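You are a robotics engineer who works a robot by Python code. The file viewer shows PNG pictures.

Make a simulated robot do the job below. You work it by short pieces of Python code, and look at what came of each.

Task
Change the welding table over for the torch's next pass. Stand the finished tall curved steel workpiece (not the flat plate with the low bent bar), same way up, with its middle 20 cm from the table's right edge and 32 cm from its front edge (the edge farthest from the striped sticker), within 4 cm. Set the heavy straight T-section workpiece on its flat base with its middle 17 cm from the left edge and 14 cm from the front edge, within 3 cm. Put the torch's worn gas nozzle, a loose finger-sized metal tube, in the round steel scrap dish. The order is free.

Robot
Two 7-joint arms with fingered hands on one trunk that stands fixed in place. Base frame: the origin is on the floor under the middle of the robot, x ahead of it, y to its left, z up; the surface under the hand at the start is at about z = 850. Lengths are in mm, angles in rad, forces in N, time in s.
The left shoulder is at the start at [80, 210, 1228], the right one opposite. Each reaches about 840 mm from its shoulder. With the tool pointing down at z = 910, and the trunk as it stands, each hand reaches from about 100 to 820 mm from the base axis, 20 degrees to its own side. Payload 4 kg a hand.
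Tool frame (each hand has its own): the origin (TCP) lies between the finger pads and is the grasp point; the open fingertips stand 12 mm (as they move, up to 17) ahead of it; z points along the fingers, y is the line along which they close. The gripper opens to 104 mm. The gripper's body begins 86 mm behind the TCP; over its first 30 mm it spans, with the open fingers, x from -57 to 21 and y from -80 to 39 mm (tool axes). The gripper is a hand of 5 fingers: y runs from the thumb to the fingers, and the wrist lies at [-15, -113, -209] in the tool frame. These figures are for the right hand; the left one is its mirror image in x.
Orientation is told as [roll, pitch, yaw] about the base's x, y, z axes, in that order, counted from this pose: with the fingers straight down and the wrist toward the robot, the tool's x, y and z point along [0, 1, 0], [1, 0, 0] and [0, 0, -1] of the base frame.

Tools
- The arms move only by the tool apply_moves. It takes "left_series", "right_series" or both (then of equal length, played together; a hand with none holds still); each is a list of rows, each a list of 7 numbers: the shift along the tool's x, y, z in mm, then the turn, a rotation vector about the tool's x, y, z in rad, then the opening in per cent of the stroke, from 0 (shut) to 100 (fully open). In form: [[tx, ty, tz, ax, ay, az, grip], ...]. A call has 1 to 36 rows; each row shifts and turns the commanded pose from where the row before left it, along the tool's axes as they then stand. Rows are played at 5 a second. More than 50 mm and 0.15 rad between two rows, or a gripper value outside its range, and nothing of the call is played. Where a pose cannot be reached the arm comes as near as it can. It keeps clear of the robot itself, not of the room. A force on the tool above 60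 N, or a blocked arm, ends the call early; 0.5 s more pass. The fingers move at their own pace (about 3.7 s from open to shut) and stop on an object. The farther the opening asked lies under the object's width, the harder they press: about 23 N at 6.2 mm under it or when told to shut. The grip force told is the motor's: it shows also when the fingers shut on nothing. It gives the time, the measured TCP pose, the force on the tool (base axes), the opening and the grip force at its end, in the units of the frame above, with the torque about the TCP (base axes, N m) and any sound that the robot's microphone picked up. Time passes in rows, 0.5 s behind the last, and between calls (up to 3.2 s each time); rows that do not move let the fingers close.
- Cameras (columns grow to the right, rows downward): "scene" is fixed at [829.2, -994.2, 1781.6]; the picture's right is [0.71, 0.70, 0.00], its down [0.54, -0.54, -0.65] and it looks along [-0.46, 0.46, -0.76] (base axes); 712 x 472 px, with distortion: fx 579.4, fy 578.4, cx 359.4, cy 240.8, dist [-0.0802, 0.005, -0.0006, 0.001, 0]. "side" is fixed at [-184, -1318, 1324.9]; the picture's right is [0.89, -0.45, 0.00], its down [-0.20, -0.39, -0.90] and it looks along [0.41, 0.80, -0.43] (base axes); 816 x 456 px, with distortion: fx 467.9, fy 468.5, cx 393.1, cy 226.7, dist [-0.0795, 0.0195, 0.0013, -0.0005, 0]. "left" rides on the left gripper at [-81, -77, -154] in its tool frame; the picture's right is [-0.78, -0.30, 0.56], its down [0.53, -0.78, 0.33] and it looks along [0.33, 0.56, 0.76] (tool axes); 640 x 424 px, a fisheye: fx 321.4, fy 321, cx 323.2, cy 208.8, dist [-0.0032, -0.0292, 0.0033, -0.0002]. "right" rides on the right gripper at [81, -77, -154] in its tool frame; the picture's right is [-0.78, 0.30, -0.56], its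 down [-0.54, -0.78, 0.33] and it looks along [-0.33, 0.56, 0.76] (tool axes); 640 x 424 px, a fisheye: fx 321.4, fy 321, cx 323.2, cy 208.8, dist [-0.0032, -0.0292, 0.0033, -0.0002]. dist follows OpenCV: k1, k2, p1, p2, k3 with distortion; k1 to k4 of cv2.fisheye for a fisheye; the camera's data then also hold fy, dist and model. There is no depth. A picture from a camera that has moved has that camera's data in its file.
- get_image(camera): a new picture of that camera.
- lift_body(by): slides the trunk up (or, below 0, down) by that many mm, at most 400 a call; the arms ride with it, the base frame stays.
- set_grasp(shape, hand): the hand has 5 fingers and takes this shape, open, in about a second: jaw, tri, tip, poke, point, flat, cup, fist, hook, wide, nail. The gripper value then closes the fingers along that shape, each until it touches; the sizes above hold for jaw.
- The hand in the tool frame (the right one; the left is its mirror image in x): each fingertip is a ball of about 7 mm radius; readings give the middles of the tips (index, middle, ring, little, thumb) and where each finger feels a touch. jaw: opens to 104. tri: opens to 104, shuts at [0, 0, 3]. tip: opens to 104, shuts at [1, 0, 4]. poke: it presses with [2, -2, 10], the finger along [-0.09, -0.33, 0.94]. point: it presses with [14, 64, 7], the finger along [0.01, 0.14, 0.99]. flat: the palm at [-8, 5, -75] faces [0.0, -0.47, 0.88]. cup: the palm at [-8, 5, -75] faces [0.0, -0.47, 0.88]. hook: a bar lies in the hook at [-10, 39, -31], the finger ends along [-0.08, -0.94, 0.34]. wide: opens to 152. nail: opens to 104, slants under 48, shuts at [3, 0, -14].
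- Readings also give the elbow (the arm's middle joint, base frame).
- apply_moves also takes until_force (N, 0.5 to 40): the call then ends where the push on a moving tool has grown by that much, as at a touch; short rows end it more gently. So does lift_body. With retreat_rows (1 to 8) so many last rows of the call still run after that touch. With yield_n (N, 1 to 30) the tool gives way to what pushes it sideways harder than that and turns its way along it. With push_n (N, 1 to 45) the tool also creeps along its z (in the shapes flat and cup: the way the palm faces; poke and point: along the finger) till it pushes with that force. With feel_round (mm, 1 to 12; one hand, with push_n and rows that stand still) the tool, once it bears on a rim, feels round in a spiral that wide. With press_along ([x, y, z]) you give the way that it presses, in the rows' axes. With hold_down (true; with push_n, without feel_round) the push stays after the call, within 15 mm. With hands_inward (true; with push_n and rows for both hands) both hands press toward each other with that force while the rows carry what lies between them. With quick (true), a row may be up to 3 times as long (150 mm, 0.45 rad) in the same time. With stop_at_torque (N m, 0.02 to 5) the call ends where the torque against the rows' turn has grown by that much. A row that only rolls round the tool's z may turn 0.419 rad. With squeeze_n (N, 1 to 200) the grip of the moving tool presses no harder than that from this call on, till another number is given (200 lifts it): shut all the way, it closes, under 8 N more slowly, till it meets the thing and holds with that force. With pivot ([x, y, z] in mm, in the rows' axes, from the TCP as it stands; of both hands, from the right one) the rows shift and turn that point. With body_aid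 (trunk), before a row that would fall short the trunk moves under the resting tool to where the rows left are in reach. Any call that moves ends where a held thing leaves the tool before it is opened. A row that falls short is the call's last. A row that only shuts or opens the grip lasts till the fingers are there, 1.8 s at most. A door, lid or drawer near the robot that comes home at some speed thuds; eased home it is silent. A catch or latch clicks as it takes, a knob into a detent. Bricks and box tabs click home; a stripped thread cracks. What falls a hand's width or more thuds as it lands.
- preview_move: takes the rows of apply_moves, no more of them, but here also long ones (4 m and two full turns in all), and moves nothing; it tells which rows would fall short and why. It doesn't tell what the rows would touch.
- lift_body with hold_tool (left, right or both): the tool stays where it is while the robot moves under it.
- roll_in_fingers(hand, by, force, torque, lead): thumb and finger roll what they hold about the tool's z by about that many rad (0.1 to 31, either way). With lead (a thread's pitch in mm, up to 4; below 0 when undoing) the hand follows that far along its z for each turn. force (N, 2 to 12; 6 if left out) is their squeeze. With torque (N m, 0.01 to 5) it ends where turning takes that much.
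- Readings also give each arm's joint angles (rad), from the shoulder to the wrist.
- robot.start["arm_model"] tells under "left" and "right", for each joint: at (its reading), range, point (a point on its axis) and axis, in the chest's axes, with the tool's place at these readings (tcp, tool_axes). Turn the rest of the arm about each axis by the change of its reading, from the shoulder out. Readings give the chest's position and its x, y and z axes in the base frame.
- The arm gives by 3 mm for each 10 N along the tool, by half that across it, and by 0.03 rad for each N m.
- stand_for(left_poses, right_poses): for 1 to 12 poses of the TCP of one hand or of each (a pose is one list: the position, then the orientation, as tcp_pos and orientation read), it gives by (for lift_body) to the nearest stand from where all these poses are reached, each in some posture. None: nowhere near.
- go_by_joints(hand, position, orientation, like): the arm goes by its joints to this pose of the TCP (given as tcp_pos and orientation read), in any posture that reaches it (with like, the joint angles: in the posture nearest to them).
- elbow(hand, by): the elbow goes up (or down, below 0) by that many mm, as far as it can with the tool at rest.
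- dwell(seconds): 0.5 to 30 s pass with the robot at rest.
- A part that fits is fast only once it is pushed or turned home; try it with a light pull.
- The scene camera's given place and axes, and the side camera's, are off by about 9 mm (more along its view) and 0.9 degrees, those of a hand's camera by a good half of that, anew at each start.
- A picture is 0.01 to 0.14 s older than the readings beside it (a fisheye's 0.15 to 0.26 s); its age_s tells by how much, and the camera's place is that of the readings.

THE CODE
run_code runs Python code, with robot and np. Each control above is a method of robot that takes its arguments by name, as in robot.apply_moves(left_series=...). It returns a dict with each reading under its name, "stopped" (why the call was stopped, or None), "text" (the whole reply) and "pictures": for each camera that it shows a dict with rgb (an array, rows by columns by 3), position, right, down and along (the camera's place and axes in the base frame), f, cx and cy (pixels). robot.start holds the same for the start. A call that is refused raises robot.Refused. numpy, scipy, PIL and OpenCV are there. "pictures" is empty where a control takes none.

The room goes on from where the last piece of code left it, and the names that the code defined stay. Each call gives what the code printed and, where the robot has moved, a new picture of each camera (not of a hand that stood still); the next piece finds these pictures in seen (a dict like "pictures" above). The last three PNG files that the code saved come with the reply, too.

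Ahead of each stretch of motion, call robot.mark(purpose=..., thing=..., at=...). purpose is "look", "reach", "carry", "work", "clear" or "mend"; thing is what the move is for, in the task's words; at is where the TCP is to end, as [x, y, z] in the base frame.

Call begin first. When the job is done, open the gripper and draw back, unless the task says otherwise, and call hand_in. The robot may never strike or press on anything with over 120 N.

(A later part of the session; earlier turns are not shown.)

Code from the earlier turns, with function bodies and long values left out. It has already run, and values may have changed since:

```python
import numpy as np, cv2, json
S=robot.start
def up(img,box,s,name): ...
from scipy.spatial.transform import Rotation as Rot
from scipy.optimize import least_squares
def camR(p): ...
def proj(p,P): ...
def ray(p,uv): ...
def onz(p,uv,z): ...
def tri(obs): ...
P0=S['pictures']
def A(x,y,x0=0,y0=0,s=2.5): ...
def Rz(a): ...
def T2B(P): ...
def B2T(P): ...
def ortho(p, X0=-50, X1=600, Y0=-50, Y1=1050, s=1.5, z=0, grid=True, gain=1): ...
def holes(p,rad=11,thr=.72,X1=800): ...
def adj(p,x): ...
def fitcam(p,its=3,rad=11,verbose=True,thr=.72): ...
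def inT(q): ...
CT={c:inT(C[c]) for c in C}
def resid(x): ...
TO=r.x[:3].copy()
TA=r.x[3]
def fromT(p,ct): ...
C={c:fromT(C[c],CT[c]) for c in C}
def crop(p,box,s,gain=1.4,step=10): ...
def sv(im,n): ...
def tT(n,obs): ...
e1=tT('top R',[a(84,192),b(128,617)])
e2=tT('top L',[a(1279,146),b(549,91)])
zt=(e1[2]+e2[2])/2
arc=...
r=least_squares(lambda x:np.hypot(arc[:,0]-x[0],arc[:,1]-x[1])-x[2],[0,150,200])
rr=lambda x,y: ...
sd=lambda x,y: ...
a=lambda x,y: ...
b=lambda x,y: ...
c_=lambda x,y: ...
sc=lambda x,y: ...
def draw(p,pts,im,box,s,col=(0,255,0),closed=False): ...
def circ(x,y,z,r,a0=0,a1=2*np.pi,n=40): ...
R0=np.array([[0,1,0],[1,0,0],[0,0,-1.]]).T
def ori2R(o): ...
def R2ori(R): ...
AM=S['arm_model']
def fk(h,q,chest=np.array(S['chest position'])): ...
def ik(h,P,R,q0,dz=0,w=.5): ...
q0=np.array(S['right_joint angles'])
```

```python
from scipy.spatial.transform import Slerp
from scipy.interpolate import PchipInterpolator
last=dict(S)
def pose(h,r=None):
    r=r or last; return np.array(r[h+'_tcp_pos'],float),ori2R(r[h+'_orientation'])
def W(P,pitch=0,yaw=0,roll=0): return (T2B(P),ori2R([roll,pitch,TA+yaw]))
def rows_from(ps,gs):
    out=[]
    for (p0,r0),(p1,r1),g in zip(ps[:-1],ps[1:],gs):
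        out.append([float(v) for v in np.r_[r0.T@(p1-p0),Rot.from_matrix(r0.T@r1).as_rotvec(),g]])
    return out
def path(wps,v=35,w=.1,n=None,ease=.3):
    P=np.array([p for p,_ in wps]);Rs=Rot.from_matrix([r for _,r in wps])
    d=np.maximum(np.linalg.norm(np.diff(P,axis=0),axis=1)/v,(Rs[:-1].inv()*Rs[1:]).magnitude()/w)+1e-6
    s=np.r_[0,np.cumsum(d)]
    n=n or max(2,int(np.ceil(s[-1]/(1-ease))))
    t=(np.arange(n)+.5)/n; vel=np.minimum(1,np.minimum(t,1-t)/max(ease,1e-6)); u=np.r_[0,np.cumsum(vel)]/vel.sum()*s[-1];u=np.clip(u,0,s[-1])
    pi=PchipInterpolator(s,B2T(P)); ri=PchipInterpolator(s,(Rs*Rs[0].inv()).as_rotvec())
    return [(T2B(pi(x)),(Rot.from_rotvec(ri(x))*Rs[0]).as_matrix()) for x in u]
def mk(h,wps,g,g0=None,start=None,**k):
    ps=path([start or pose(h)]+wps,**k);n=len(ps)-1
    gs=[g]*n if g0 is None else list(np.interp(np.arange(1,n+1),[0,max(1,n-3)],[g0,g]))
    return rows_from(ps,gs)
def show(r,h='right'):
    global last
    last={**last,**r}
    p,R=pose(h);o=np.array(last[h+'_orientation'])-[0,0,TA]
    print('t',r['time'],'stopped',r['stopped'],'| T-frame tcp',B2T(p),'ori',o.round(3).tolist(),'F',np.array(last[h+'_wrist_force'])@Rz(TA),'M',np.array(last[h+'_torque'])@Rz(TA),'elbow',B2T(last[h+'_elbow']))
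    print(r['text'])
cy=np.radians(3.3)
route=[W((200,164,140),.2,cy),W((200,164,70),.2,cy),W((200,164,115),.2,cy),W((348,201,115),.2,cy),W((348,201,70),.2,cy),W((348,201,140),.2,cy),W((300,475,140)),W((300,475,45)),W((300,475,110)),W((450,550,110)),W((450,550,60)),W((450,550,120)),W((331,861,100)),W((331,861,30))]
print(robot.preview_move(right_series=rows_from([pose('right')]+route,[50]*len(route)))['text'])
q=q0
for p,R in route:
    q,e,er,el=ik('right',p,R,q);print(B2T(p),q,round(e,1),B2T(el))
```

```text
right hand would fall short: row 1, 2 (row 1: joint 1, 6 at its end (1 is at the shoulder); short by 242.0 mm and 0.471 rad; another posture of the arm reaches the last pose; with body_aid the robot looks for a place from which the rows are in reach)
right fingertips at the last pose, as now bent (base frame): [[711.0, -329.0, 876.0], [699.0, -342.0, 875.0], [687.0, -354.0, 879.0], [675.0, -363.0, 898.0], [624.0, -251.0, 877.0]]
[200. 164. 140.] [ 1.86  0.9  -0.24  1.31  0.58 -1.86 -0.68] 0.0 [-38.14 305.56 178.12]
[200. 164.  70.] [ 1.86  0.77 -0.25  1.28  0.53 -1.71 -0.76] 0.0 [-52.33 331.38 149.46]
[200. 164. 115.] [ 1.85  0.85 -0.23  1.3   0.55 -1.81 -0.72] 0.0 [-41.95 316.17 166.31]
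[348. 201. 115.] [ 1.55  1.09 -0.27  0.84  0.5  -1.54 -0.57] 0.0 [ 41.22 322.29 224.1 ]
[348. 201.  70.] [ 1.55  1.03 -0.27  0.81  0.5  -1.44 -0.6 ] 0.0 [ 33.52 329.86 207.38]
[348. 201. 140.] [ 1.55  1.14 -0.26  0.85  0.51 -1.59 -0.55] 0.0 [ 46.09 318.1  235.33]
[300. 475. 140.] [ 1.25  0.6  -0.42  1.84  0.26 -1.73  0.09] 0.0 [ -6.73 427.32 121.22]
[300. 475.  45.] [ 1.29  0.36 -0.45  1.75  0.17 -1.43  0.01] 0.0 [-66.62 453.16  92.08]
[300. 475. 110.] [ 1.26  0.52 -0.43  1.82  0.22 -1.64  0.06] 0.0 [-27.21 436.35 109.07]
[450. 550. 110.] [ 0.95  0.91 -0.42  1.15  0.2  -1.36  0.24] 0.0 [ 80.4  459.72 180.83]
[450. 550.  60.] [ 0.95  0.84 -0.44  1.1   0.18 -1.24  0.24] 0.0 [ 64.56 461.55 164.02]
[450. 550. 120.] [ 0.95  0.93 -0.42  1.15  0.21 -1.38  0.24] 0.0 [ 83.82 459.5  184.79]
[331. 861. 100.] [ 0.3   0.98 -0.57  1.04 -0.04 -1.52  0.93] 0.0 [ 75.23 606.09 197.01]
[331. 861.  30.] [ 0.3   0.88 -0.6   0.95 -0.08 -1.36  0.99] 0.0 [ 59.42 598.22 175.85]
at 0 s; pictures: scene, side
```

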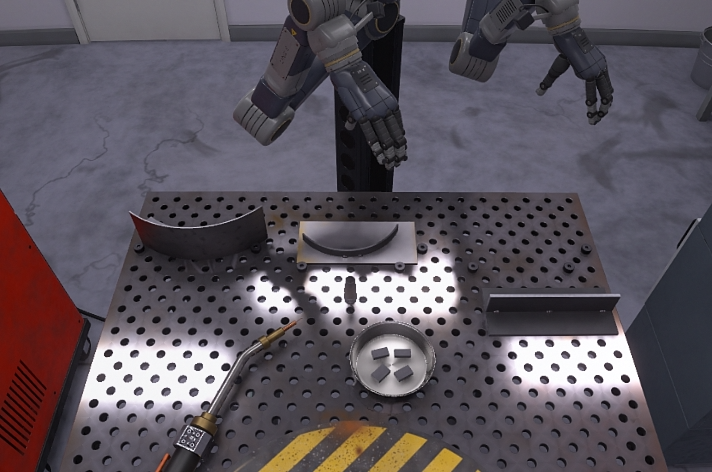

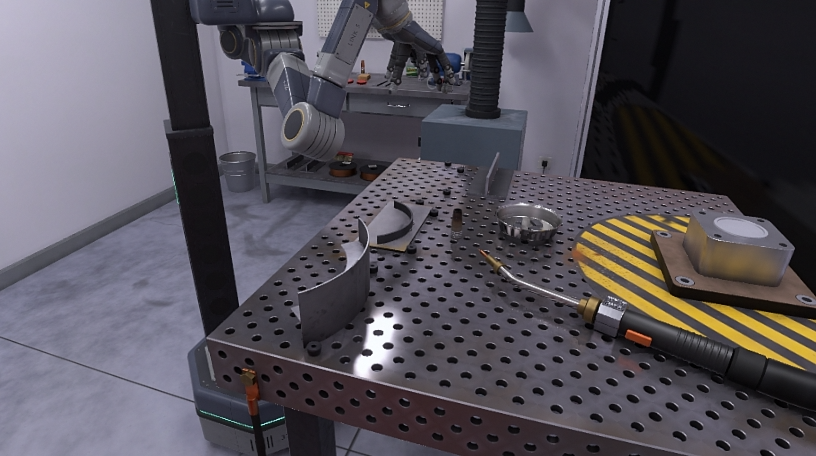

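```python
def pv(route,h='right'):
    t=robot.preview_move(**{h+'_series':rows_from([pose(h)]+route,[50]*len(route))})['text'];return t.split('\n')[0]
for pt in (.2,0):
  CUR=[W((200,164,135),pt,cy),W((200,164,70),pt,cy),W((200,164,115),pt,cy),W((348,201,115),pt,cy),W((348,201,70),pt,cy),W((348,201,140),pt,cy)]
  for via in ([],[W((250,400,200),-.1,.4)],[W((270,350,170),0,.3)],[W((230,430,200),-.2,.4),W((230,250,150),0,.1)]):
    print(pt,len(via),pv(via+CUR))
  NOZ=[W((300,475,110)),W((300,475,45)),W((300,475,110)),W((450,550,110)),W((450,550,60)),W((450,550,130))]
  TT=[W((331,861,100)),W((331,861,30)),W((331,861,75)),W((140,828,75)),W((140,828,30)),W((140,828,110))]
  print('N,C',pv(NOZ+CUR)); print('T,N,C',pv(TT+NOZ+CUR))
```

```text
0.2 0 right hand would fall short: row 1, 2 (row 1: joint 1, 6 at its end (1 is at the shoulder); short by 244.0 mm and 0.471 rad; another posture of the arm reaches the last pose; with body_aid the robot looks for a place from which the rows are in reach)
0.2 1 every row is in reach
0.2 1 every row is in reach
0.2 2 every row is in reach
N,C every row is in reach
T,N,C right hand would fall short: row 4, 5, 6 (row 4: the arm would meet the other arm; short by 29.0 mm and 0.0 rad; another posture of the arm reaches the last pose; with body_aid the robot looks for a place from which the rows are in reach)
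0 0 right hand would fall short: row 1 (row 1: joint 1, 6 at its end (1 is at the shoulder); short by 208.0 mm and 0.384 rad; another posture of the arm reaches the last pose; with body_aid the robot looks for a place from which the rows are in reach)
0 1 every row is in reach
0 1 every row is in reach
0 2 every row is in reach
N,C every row is in reach
T,N,C right hand would fall short: row 4, 5, 6 (row 4: the arm would meet the other arm; short by 29.0 mm and 0.0 rad; another posture of the arm reaches the last pose; with body_aid the robot looks for a place from which the rows are in reach)
at 0 s; pictures: scene, side
```

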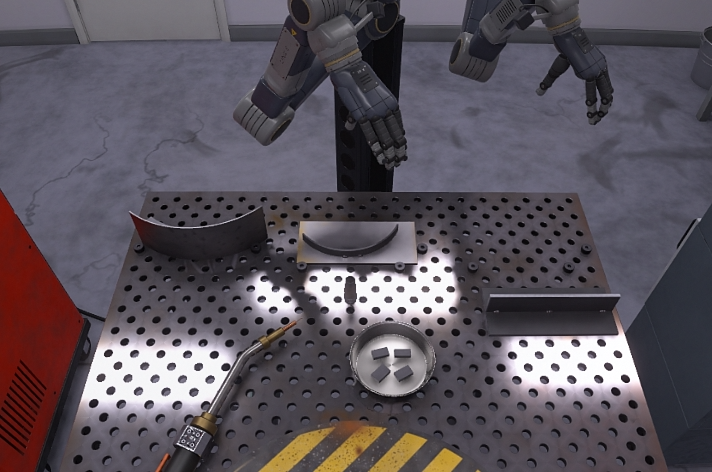

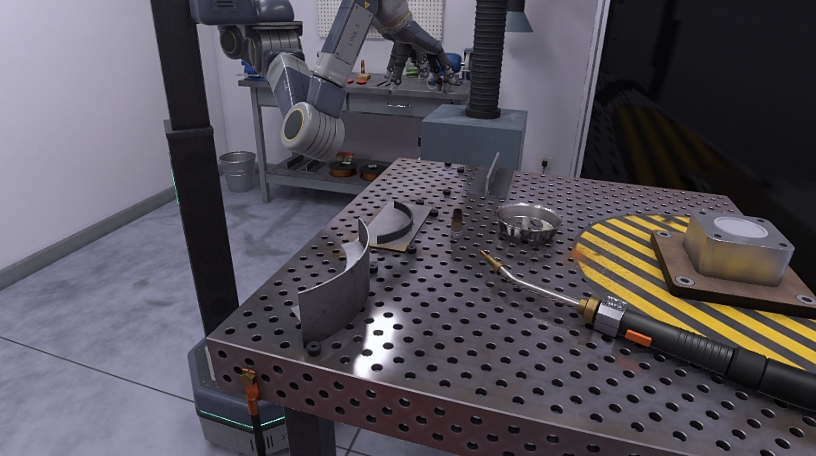

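```python
wp=[W((260,380,195),-.05,.35),W((200,165,138),.2,cy)]
rows=mk('right',wp,42,g0=100,v=42)
t=robot.preview_move(right_series=rows)['text'];print(len(rows),t)
if t.startswith('every'):
    robot.mark(purpose='reach',thing='tall curved steel workpiece',at=T2B((200,165,70)).tolist())
    show(robot.apply_moves(right_series=rows))
```

```text
15 every row is in reach
right fingertips at the last pose, as now bent (base frame): [[125.0, -724.0, 973.0], [115.0, -737.0, 972.0], [104.0, -750.0, 976.0], [95.0, -762.0, 995.0], [36.0, -652.0, 997.0]]
t 4.0 stopped None | T-frame tcp [199.95 165.69 136.63] ori [0.001, 0.197, 0.062] F [0.14 0.99 1.7 ] M [-0.03 -0.03  0.03] elbow [-13.42 328.94 172.43]
time: 4.0
left_tcp_pos: [487.1, -83.5, 1139.6]
left_orientation: [0.001, 0.002, 0.0]
left_wrist_force: [-1.3, -0.8, 0.3]
left_torque: [0.01, 0.03, 0.01]
left_gripper_width: 103.7
left_grip_force: 0.1
left_shape: jaw
left_fingertips: [[-5.6, 58.1, 2.9], [11.3, 59.0, 4.2], [27.7, 60.5, 0.0], [43.8, 56.9, -19.5], [-0.3, -59.4, 1.9]]
left_joint angles: [-0.988, 1.173, 0.33, 1.457, -0.796, -1.918, 0.23]
left_elbow: [221.3, -16.0, 1093.2]
right_tcp_pos: [81.3, -690.9, 985.5]
right_orientation: [0.001, 0.197, -0.726]
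right_wrist_force: [0.8, 0.6, 1.7]
right_torque: [-0.04, 0.0, 0.03]
right_gripper_width: 42.8
right_grip_force: 0.1
right_shape: jaw
right_fingertips: [[6.8, 28.6, 4.2], [-11.2, 29.0, 3.4], [-27.4, 29.8, 0.0], [-41.8, 30.7, -12.5], [-0.1, -28.6, 3.0]]
right_joint angles: [1.733, 0.876, -0.033, 1.333, 0.424, -1.915, -0.78]
right_elbow: [46.5, -424.5, 1021.3]
right joints allow a turn about the tool's z of: [2.967, -0.698]
trunk travel left (down, up): [-603.0, 237.0]
chest position: [1.5, -2.1, 1225.8]
chest axes: [[1.0, 0.0, -0.0013], [0.0, 1.0, 0.0024], [0.0013, -0.0024, 1.0]]
at 4 s; pictures: scene, right, side
```

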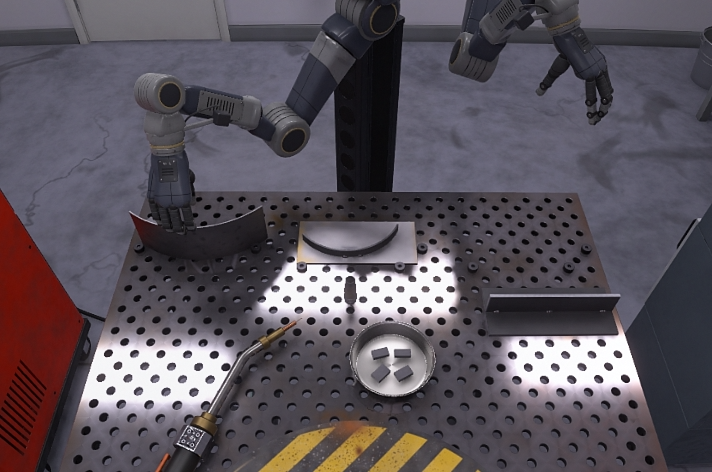

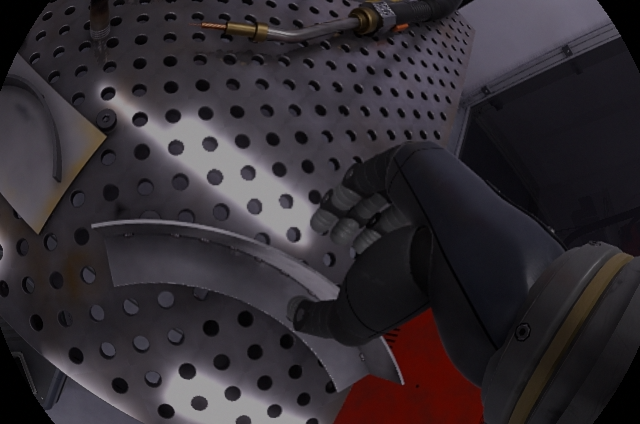

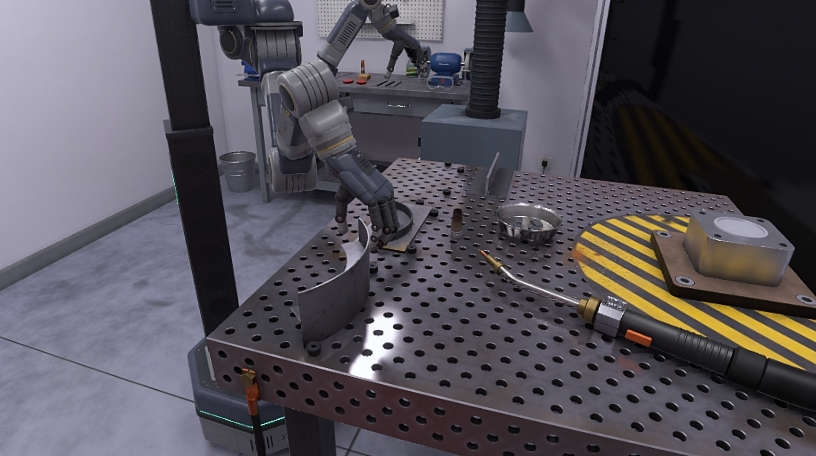

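```python
def cur(c):
    q=dict(C[c]);q['rgb']=seen[c]['rgb'];return q
def tips(h='right'):
    p,R=pose(h);return B2T(np.array(last[h+'_fingertips'])@R.T+p)
def overlay(q,box,s,n,extra=(),gain=1.6,tp=True):
    im=crop(q,box,s,gain)
    if tp:
      for t in tips():
        uv=(proj(q,T2B(t))[0]-box[:2]+.5)*s-.5; rr_=7*q['f']/np.linalg.norm(T2B(t)-q['position'])*s
        cv2.circle(im,tuple(np.round(uv).astype(int).tolist()),int(rr_),(255,255,0),1,cv2.LINE_AA)
    for e in extra: draw(q,e,im,box,s)
    sv(im,n)
HV=[(P0['right'],inT(C['right']),pose('right',S))]
def handfit(add=True):
    p=seen['right']
    # start from the first view's mount error
    p0,ct,_=HV[0];q0_=fromT(p0,ct)
    dR=camR(q0_)@camR(p0).T;dp=camR(p0)@(q0_['position']-p0['position'])
    g=dict(p);g['position']=p['position']+dp@camR(p);g['right'],g['down'],g['along']=dR@camR(p)
    q=fitcam(g)
    if add: HV.append((p,inT(q),pose('right')))
    for p,ct,_ in HV:
        k=fromT(p,ct);print(' mount err',camR(p)@(k['position']-p['position']),'T-frame',(k['position']-p['position'])@Rz(TA),np.degrees(Rot.from_matrix(camR(k)@camR(p).T).as_rotvec()))
    return q
q=handfit()
def curved(cx=.5,cy_=153,a=cy):
    h=np.radians(42.3);return [circ(cx,cy_,100,200,a-h,a+h),circ(cx,cy_,52,160,a-h,a+h),circ(cx,cy_,52,198,a-h,a+h),circ(cx,cy_,0,202,a-h,a+h)]
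overlay(cur('scene'),(120,150,280,280),8,'a',curved()[:1]);overlay(cur('side'),(290,150,430,350),6,'b',curved()[:2]);overlay(q,(70,150,430,410),4,'c',curved()[:3])
```

```text
118 holes; med err 0.25 [-3.61  1.7  -0.69] [ 0.05 -0.07 -0.08]
 mount err [ 0.34  2.24 -2.52] T-frame [-1.7  -2.58  1.36] [-0.62 -0.02 -0.71]
 mount err [-0.65  6.12 -3.07] T-frame [-6.42 -2.15  1.23] [-0.62  0.03 -0.82]
at 4 s; pictures: a.png, b.png, c.png
```

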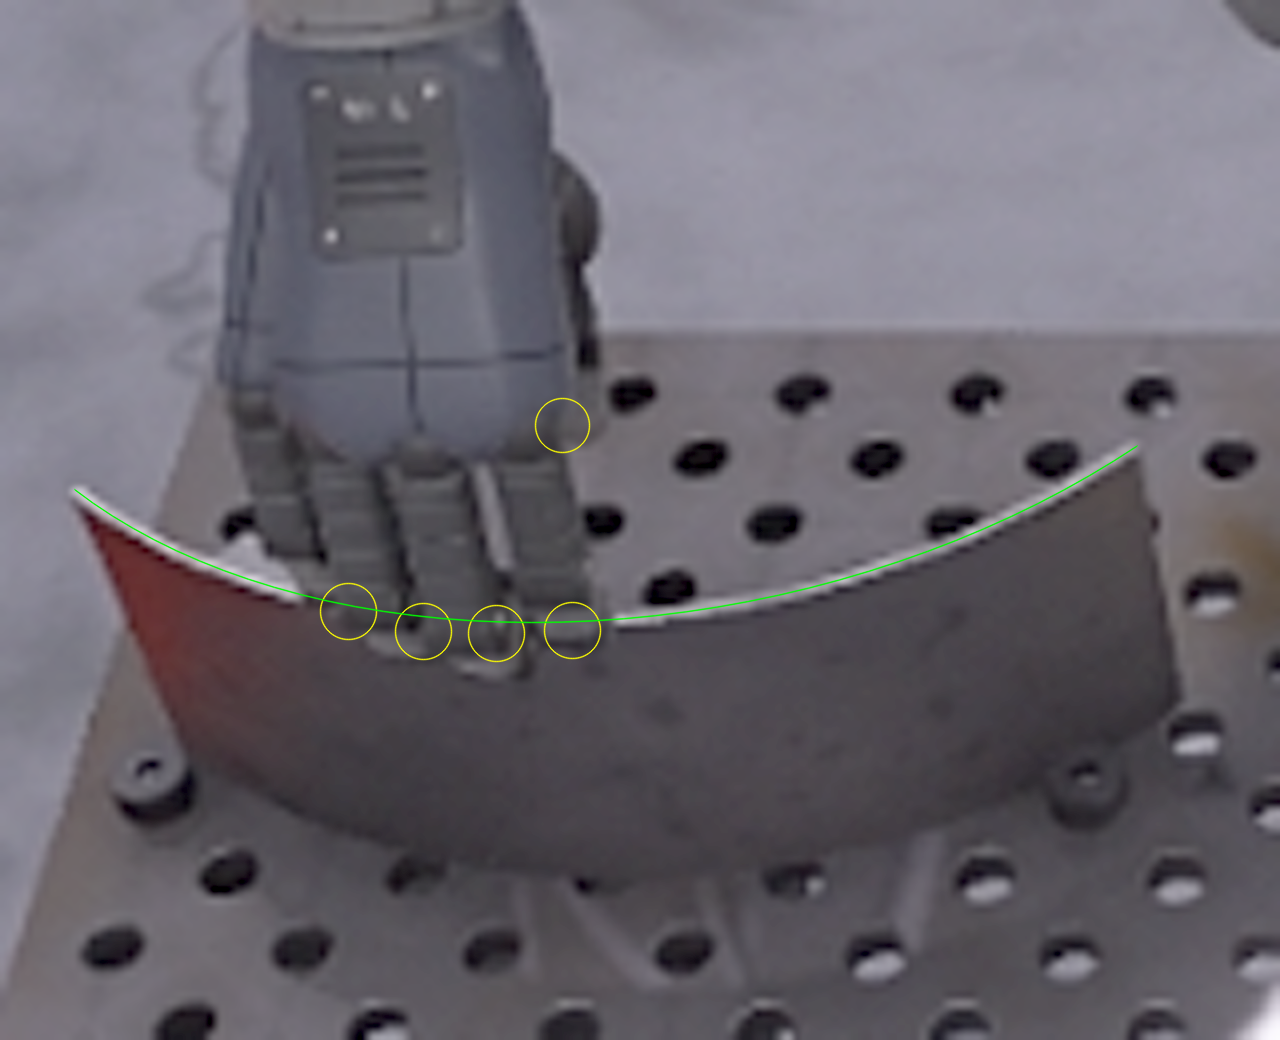

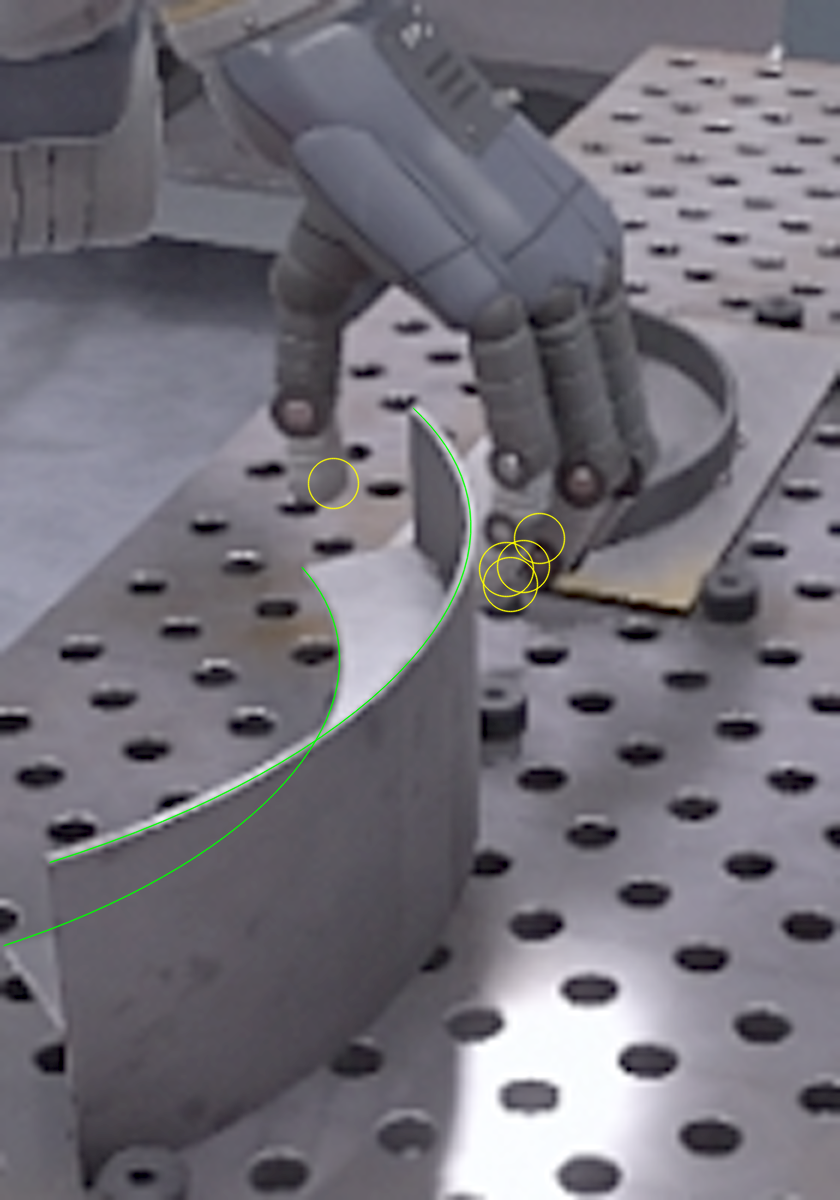

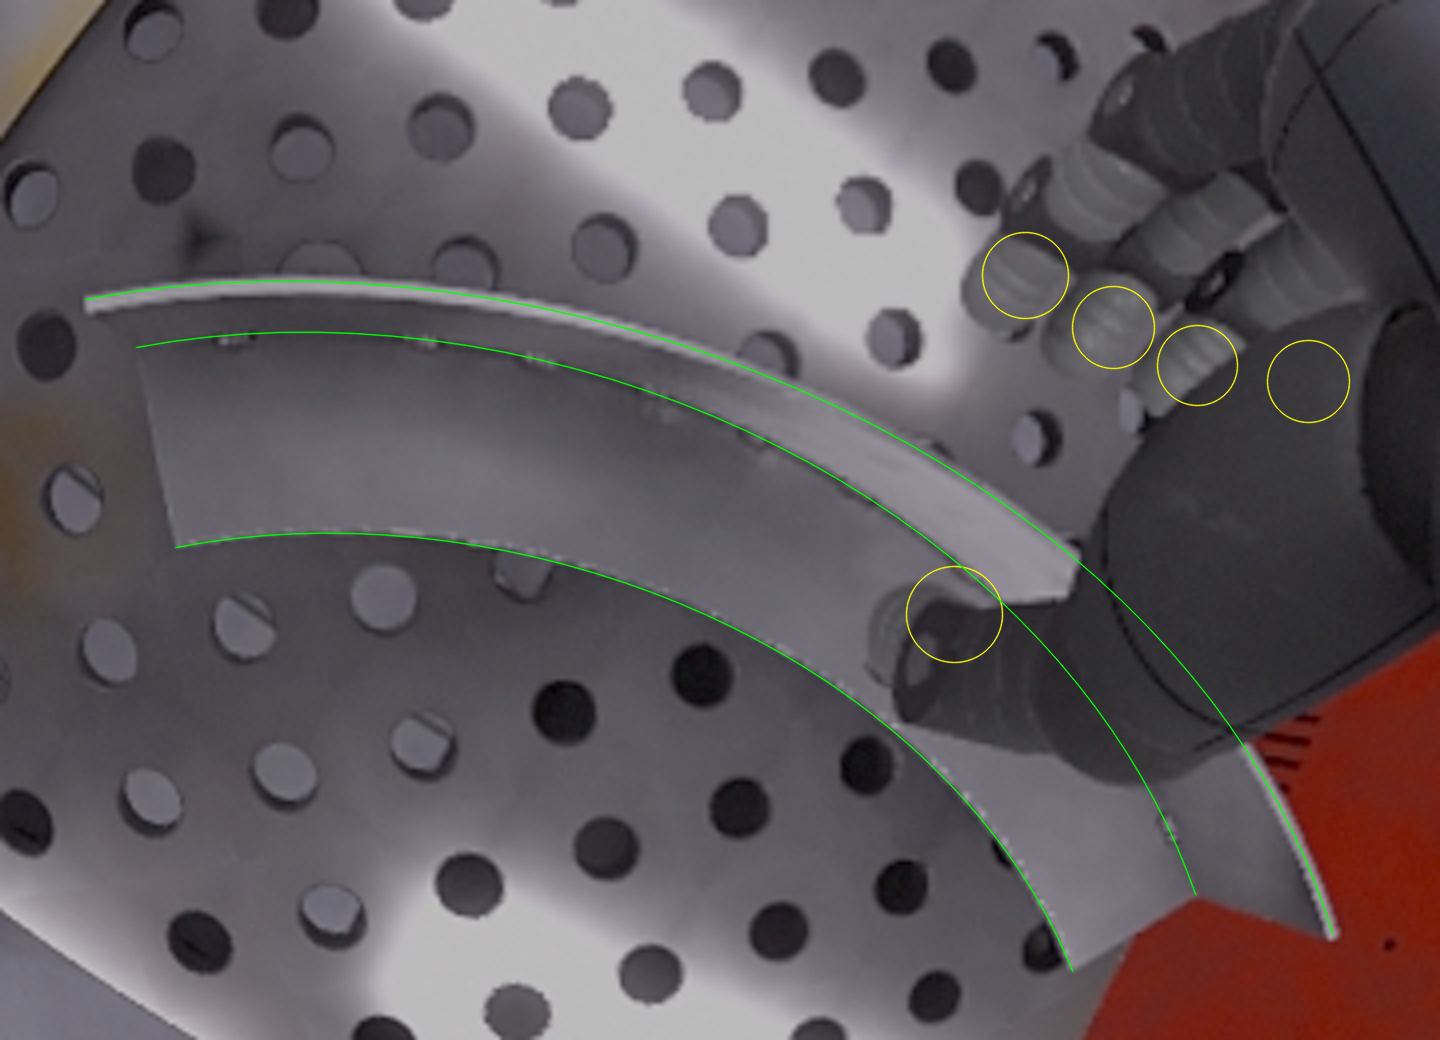

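```python
tp_=tips()
obs=[(cur('side'),4,A(317,478,290,150,6)),(q,4,A(918,634,70,150,4)),(q,0,A(1007,290,70,150,4)),(q,1,A(1086,333,70,150,4)),(cur('scene'),0,A(580,622,120,150,8)),(cur('scene'),4,A(573,405,120,150,8))]
r=least_squares(lambda d:np.concatenate([proj(p,T2B(tp_[i]+d))[0]-uv for p,i,uv in obs]),np.zeros(3));print(r.x,r.fun)
print(tp_+r.x)
```

```text
[-4.45  2.84 -0.04] [ 0.92 -0.34  1.49 -0.44 -1.94 -0.67  0.71  1.75  0.97 -0.79  0.5   0.88]
[[222.26 177.   126.88]
 [223.91 159.07 127.57]
 [226.36 142.98 130.73]
 [230.57 128.8  142.8 ]
 [166.93 166.66 139.24]]
at 4 s; pictures: none, as the robot has not moved
```

```python
def shiftT(d):
    global TO,C
    TO=TO-Rz(TA)@np.array(d,float);C={c:fromT(C[c],CT[c]) for c in C}
shiftT([-4.2,2.2,0])
def brief(r,h='right'):
    global last
    last={**last,**r}
    p,R=pose(h);o=np.array(last[h+'_orientation'])-[0,0,TA]
    print('t',r['time'],'stopped',r['stopped'],'| T-frame tcp',B2T(p),'ori',o.round(3).tolist(),'F',np.array(last[h+'_wrist_force'])@Rz(TA),'M',np.array(last[h+'_torque'])@Rz(TA),'elbow',B2T(last[h+'_elbow']))
    print('\n'.join(l for l in r['text'].split('\n') if not l.startswith(('left_','chest axes','time','trunk','right_tcp','right_ori','right_elbow'))))
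r=robot.apply_moves(right_series=mk('right',[W((200.3,164.6,67),.2,cy)],25,g0=42,v=18));brief(r)
if not r['stopped'] and np.linalg.norm(r['right_wrist_force'])<5:
    brief(robot.apply_moves(right_series=[[0,0,0,0,0,0,0]]*3))
```

```text
t 5.7 stopped None | T-frame tcp [199.16 162.1   68.13] ori [0.002, 0.198, 0.056] F [-0.85  0.42  0.  ] M [0.01 0.   0.02] elbow [-19.88 359.92 147.93]
right_wrist_force: [-0.3, 0.9, 0.0]
right_torque: [0.01, -0.01, 0.02]
right_gripper_width: 27.4
right_grip_force: 0.1
right_shape: jaw
right_fingertips: [[6.3, 20.3, 4.0], [-11.0, 19.6, 3.2], [-27.0, 20.0, 0.7], [-43.4, 23.3, -11.9], [0.3, -20.8, 2.5]]
right_joint angles: [1.655, 0.763, 0.098, 1.264, 0.314, -1.761, -0.899]
right joints allow a turn about the tool's z of: [2.967, -1.222]
chest position: [1.2, -2.4, 1227.8]
t 7.9 stopped None | T-frame tcp [199.23 162.59  68.33] ori [0.002, 0.195, 0.058] F [-0.49 -1.77  0.  ] M [ 0.04 -0.07  0.1 ] elbow [-19.88 359.92 147.93]
right_wrist_force: [-1.6, -0.9, 0.0]
right_mean force: [0.46, -0.69, 0.15]
right_torque: [-0.02, -0.08, 0.1]
right_gripper_width: 0.0
right_grip_force: 22.9
right_shape: jaw
right_fingertips: [[5.5, 4.4, 4.4], [-11.3, 4.9, 3.5], [-28.7, 2.5, 0.8], [-43.2, 2.2, -12.9], [0.3, -7.0, 3.0]]
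right_touch: [[3.8, 1.2, 5.0], [-11.1, -0.2, 4.5], [-27.3, -1.8, 2.2], -, [-0.2, -2.0, 2.5]]
right_joint angles: [1.655, 0.761, 0.098, 1.267, 0.318, -1.765, -0.899]
right joints allow a turn about the tool's z of: [2.967, -1.222]
chest position: [1.3, -2.9, 1227.8]
at 8 s; pictures: scene, right, side
```

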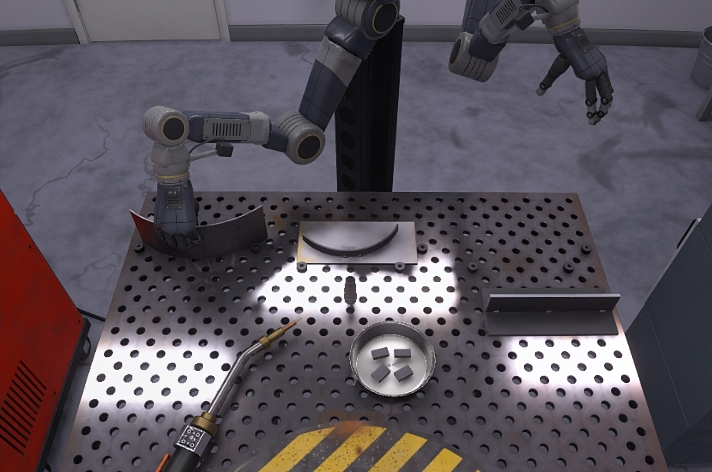

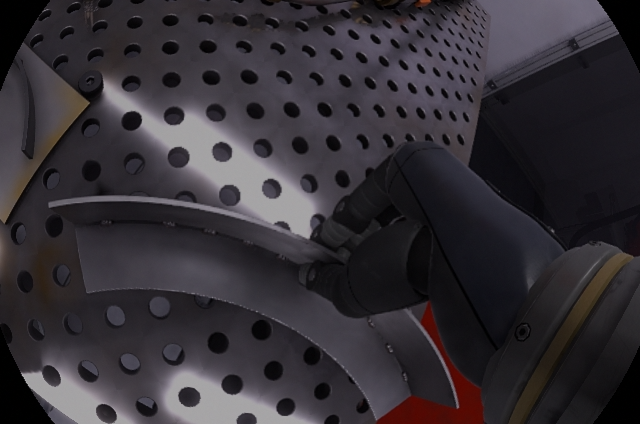

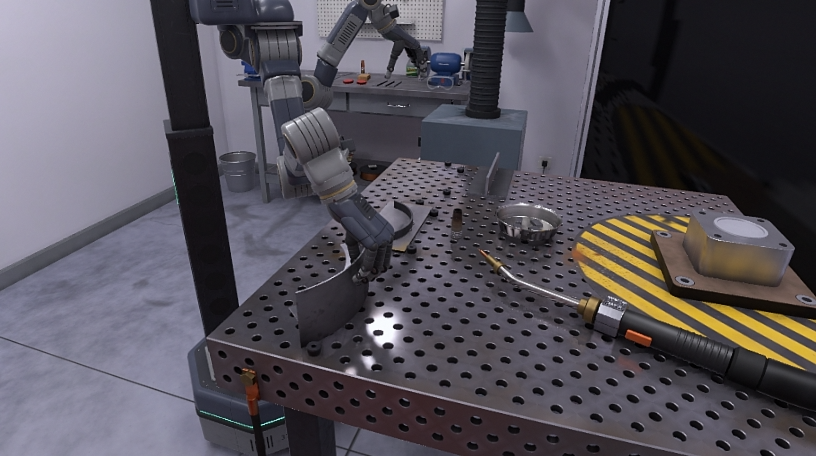

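```python
robot.mark(purpose='carry',thing='tall curved steel workpiece',at=T2B((348,201,68)).tolist())
p,R=pose('right')
brief(robot.apply_moves(right_series=mk('right',[(p+[0,0,45],R)],0,v=12)))
```

```text
t 10.0 stopped None | T-frame tcp [197.6  163.08 112.13] ori [0.002, 0.198, 0.058] F [ 0.21 -0.07 -8.3 ] M [ 0.   -0.17  0.01] elbow [ -9.11 350.19 164.73]
right_wrist_force: [0.1, -0.2, -8.3]
right_torque: [-0.12, -0.12, 0.01]
right_gripper_width: 0.0
right_grip_force: 22.8
right_shape: jaw
right_fingertips: [[6.6, 5.3, 4.8], [-11.3, 4.9, 3.5], [-27.5, 1.4, -0.7], [-43.2, 2.2, -12.9], [1.7, -7.0, 3.2]]
right_touch: [[7.3, 0.6, 5.7], [-10.3, -0.9, 3.8], [-25.5, -3.3, 1.0], -, [1.1, -2.8, 1.0]]
right_joint angles: [1.653, 0.841, 0.101, 1.304, 0.314, -1.874, -0.862]
right joints allow a turn about the tool's z of: [2.967, -1.222]
chest position: [1.0, -5.0, 1227.7]
at 10 s; pictures: scene, right, side
```

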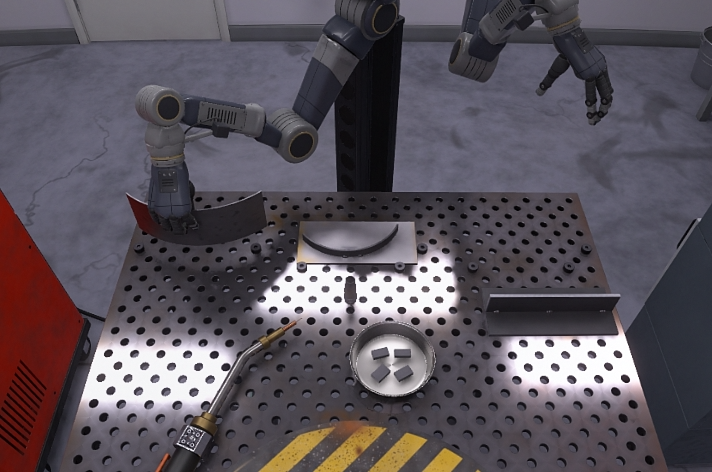

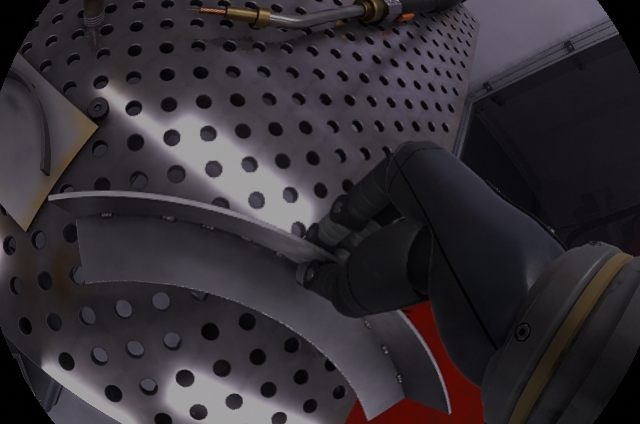

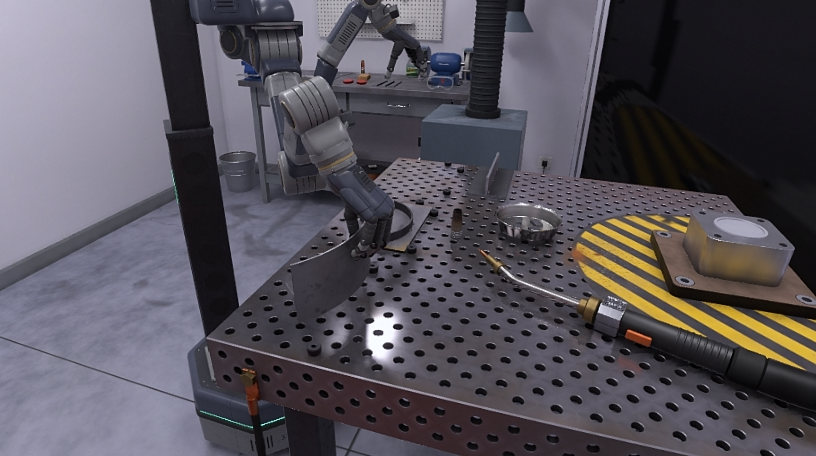

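```python
q=handfit()
h_=np.radians(42.3)
def cp(r,s,z): return np.array([r*np.cos(h_)-172,s*r*np.sin(h_),z])
def fitobj(obs,x0):
    f=lambda x:np.concatenate([proj(p,T2B(Rot.from_euler('xyz',x[3:]).apply(m)+x[:3]))[0]-uv for p,m,uv in obs])
    r=least_squares(f,x0);print('pose',r.x[:3],np.degrees(r.x[3:]),'res',r.fun);return r.x
obs=[(q,cp(199.3,1,100),(49,198)),(q,cp(199.3,-1,100),(450,413)),(q,cp(160,1,52),(84,282)),(q,cp(160,-1,52),(369,419)),(cur('scene'),cp(199.3,1,100),(261,191)),(cur('scene'),cp(199.3,-1,100),(125.5,193)),(cur('side'),cp(199.3,-1,100),(290,266))]
x=fitobj(obs,[172,163,40,0,0,cy])
def cmodel(x): return [Rot.from_euler('xyz',x[3:]).apply(c)+x[:3] for c in curved(-172,0,0)]
m=cmodel(x);print('lowest',m[3][:,2].min())
overlay(cur('scene'),(110,160,290,280),7,'a',m,tp=False);overlay(cur('side'),(270,190,420,370),6,'b',m,tp=False);overlay(q,(30,170,470,424),3,'c',m[:3])
```

```text
111 holes; med err 0.25 [-0.49  1.26  0.7 ] [ 0.11 -0.02 -0.13]
 mount err [ 4.27  3.56 -0.22] T-frame [ 2.5  -4.78  1.36] [-0.62 -0.02 -0.71]
 mount err [ 2.87  4.08 -0.64] T-frame [-2.22 -4.35  1.23] [-0.62  0.03 -0.82]
 mount err [ 3.65  4.11 -1.5 ] T-frame [-2.27 -4.67  2.34] [-0.54  0.07 -0.83]
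pose [173.05 165.62  44.18] [ 0.18 -3.03  1.04] res [-0.54 -0.43 -0.66 -0.98  1.52  0.5  -0.57  0.49 -0.51 -0.84  0.17 -0.71  0.07 -1.  ]
lowest 42.55868651320886
at 10 s; pictures: a.png, b.png, c.png
```

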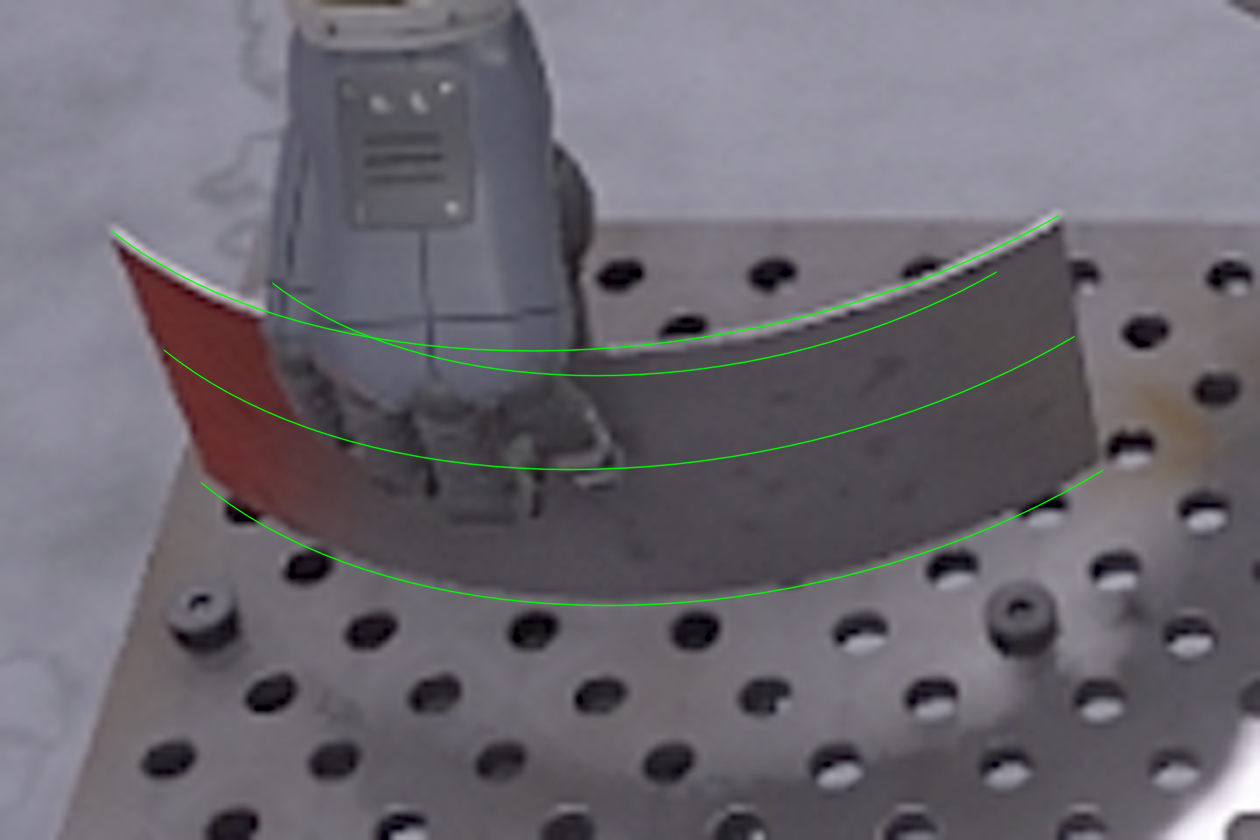

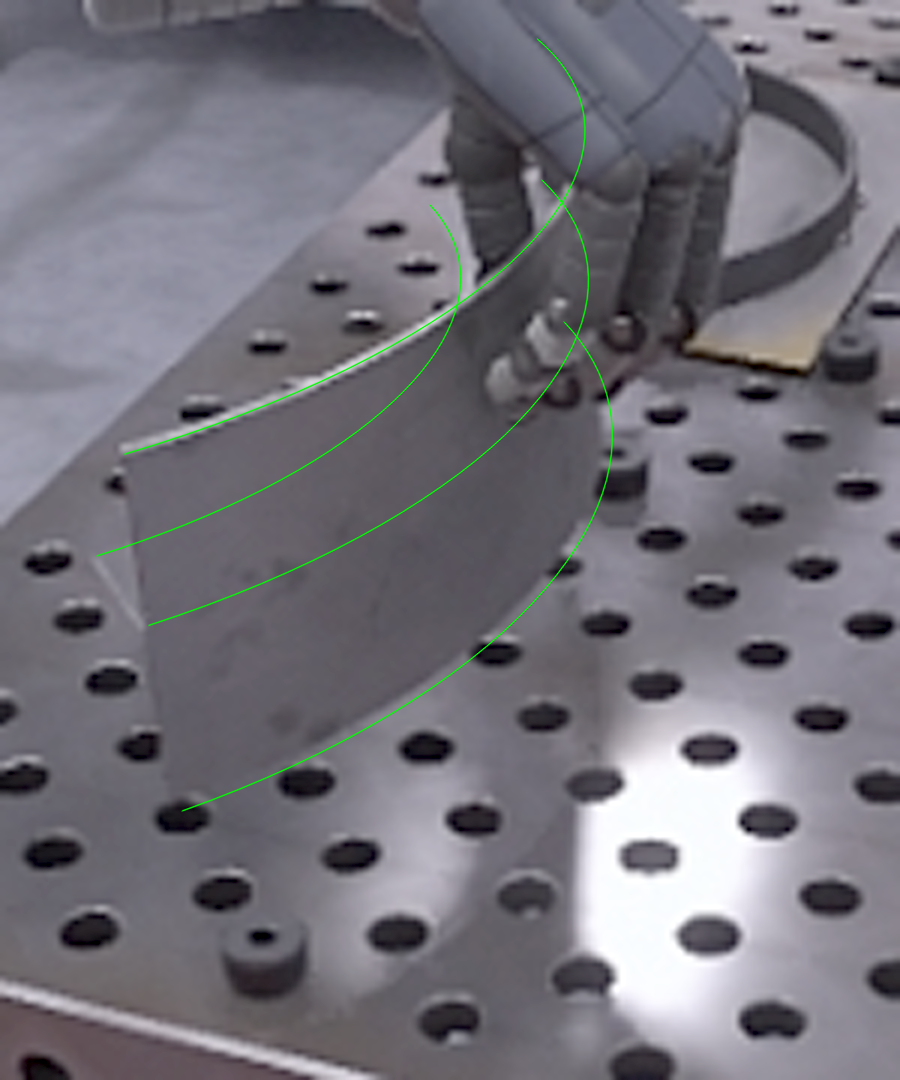

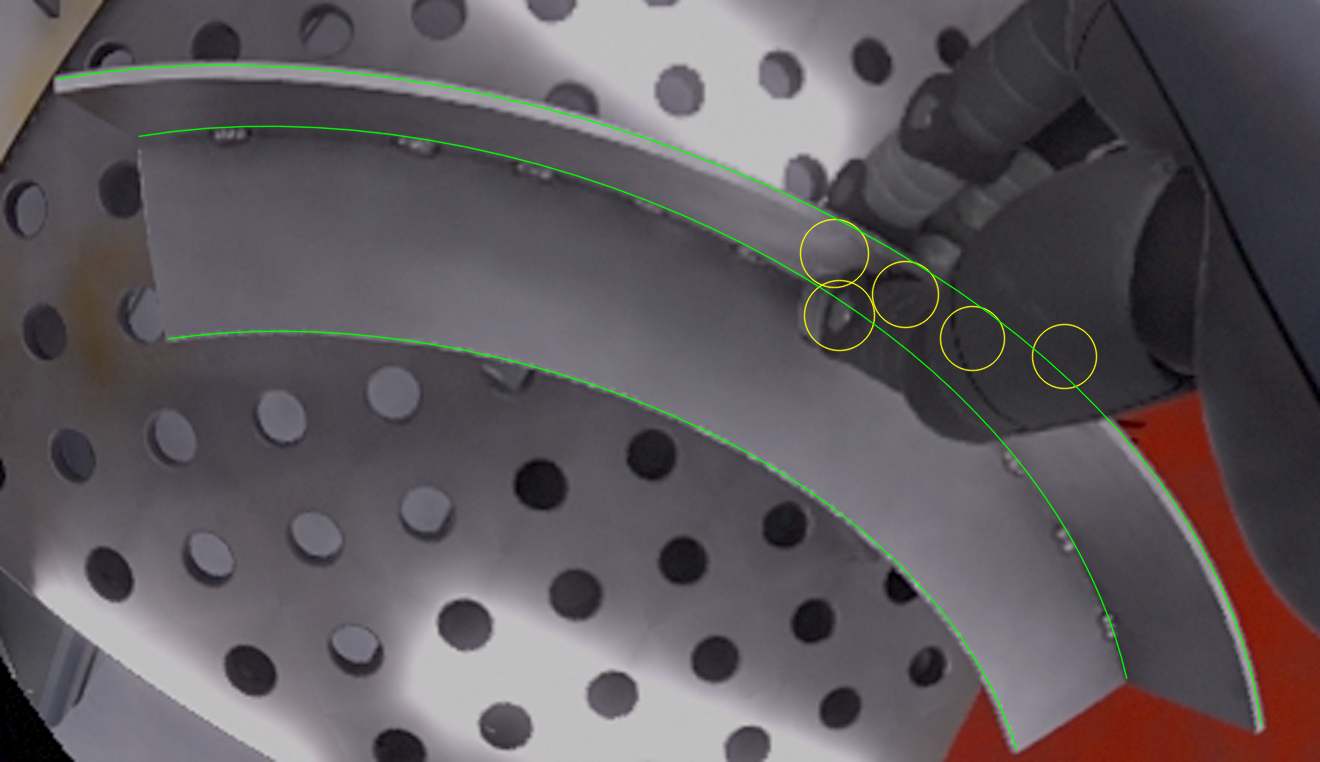

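```python
def place_pose(x,goal,yaw):
    p,R=pose('right');D=Rz(yaw)@Rot.from_euler('xyz',x[3:]).as_matrix().T
    return T2B(D@(B2T(p)-x[:3])+goal),Rz(TA)@D@Rz(TA).T@R
pg,Rg=place_pose(x,np.array([320,200,0]),np.radians(1));print(B2T(pg),R2ori(Rg)-[0,0,TA])
p,R=pose('right');up_=np.array([0,0,1.])
via=p+(pg-p)*.8;via[2]=p[2]-3
rows=mk('right',[(via,Rg),(pg+9*up_,Rg)],0,v=24)
t=robot.preview_move(right_series=rows)['text'];print(len(rows),t)
if t.startswith('every'):
    r=robot.apply_moves(right_series=rows);brief(r)
    if not r['stopped']:
        p,R=pose('right')
        brief(robot.apply_moves(right_series=mk('right',[(p-14*up_,R)],0,n=7,ease=0),until_force=6))
```

```text
[348.09 197.72  66.57] [0.   0.25 0.06]
11 every row is in reach
right fingertips at the last pose, as now bent (base frame): [[218.0, -776.0, 919.0], [206.0, -790.0, 921.0], [193.0, -800.0, 925.0], [186.0, -814.0, 938.0], [206.0, -772.0, 924.0]]
t 12.8 stopped None | T-frame tcp [349.97 198.09  75.43] ori [-0.005, 0.252, 0.054] F [ 0.57  0.28 -7.  ] M [-0.03 -0.18  0.  ] elbow [ 61.94 357.64 217.93]
right_wrist_force: [0.6, -0.2, -7.0]
right_torque: [-0.15, -0.11, 0.0]
right_gripper_width: 0.0
right_grip_force: 23.1
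right_shape: jaw
right_fingertips: [[5.6, 4.8, 5.1], [-11.3, 5.3, 4.2], [-27.3, 0.5, -0.4], [-43.2, 2.2, -12.9], [0.2, -5.4, 2.7]]
right_touch: [[4.2, 2.4, 5.7], [-10.2, 0.0, 5.9], [-25.0, -4.1, 0.2], -, [0.4, -2.3, 1.1]]
right_joint angles: [1.417, 1.079, 0.033, 0.733, 0.222, -1.499, -0.686]
right joints allow a turn about the tool's z of: [1.745, -0.349]
chest position: [3.0, -3.7, 1228.1]
t 14.7 stopped stopped in row 7 (right hand): the force on the tool changed by as much as was asked; the commanded pose now lies on the row's line, as far along as the tool got | T-frame tcp [349.41 197.67  68.53] ori [-0.003, 0.26, 0.052] F [-0.21 -0.5  -3.8 ] M [-0.01 -0.14 -0.02] elbow [ 61.94 357.64 217.93]
right_wrist_force: [-0.5, -0.2, -3.8]
right_torque: [-0.11, -0.09, -0.02]
right_gripper_width: 0.0
right_grip_force: 22.7
right_shape: jaw
right_fingertips: [[6.3, 5.9, 4.9], [-11.3, 5.3, 4.2], [-26.7, 2.3, -1.3], [-43.2, 2.2, -12.9], [-0.2, -7.1, 2.6]]
right_touch: [[5.7, 1.1, 5.9], [-10.2, 0.2, 4.8], [-25.4, -2.6, -0.1], -, [-0.4, -2.6, 1.0]]
right_joint angles: [1.415, 1.079, 0.031, 0.709, 0.218, -1.482, -0.689]
right joints allow a turn about the tool's z of: [1.745, -0.349]
chest position: [3.3, -3.4, 1228.1]
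stopped in row 7 (right hand): the force on the tool changed by as much as was asked; the commanded pose now lies on the row's line, as far along as the tool got
at 15 s; pictures: scene, right, side
```

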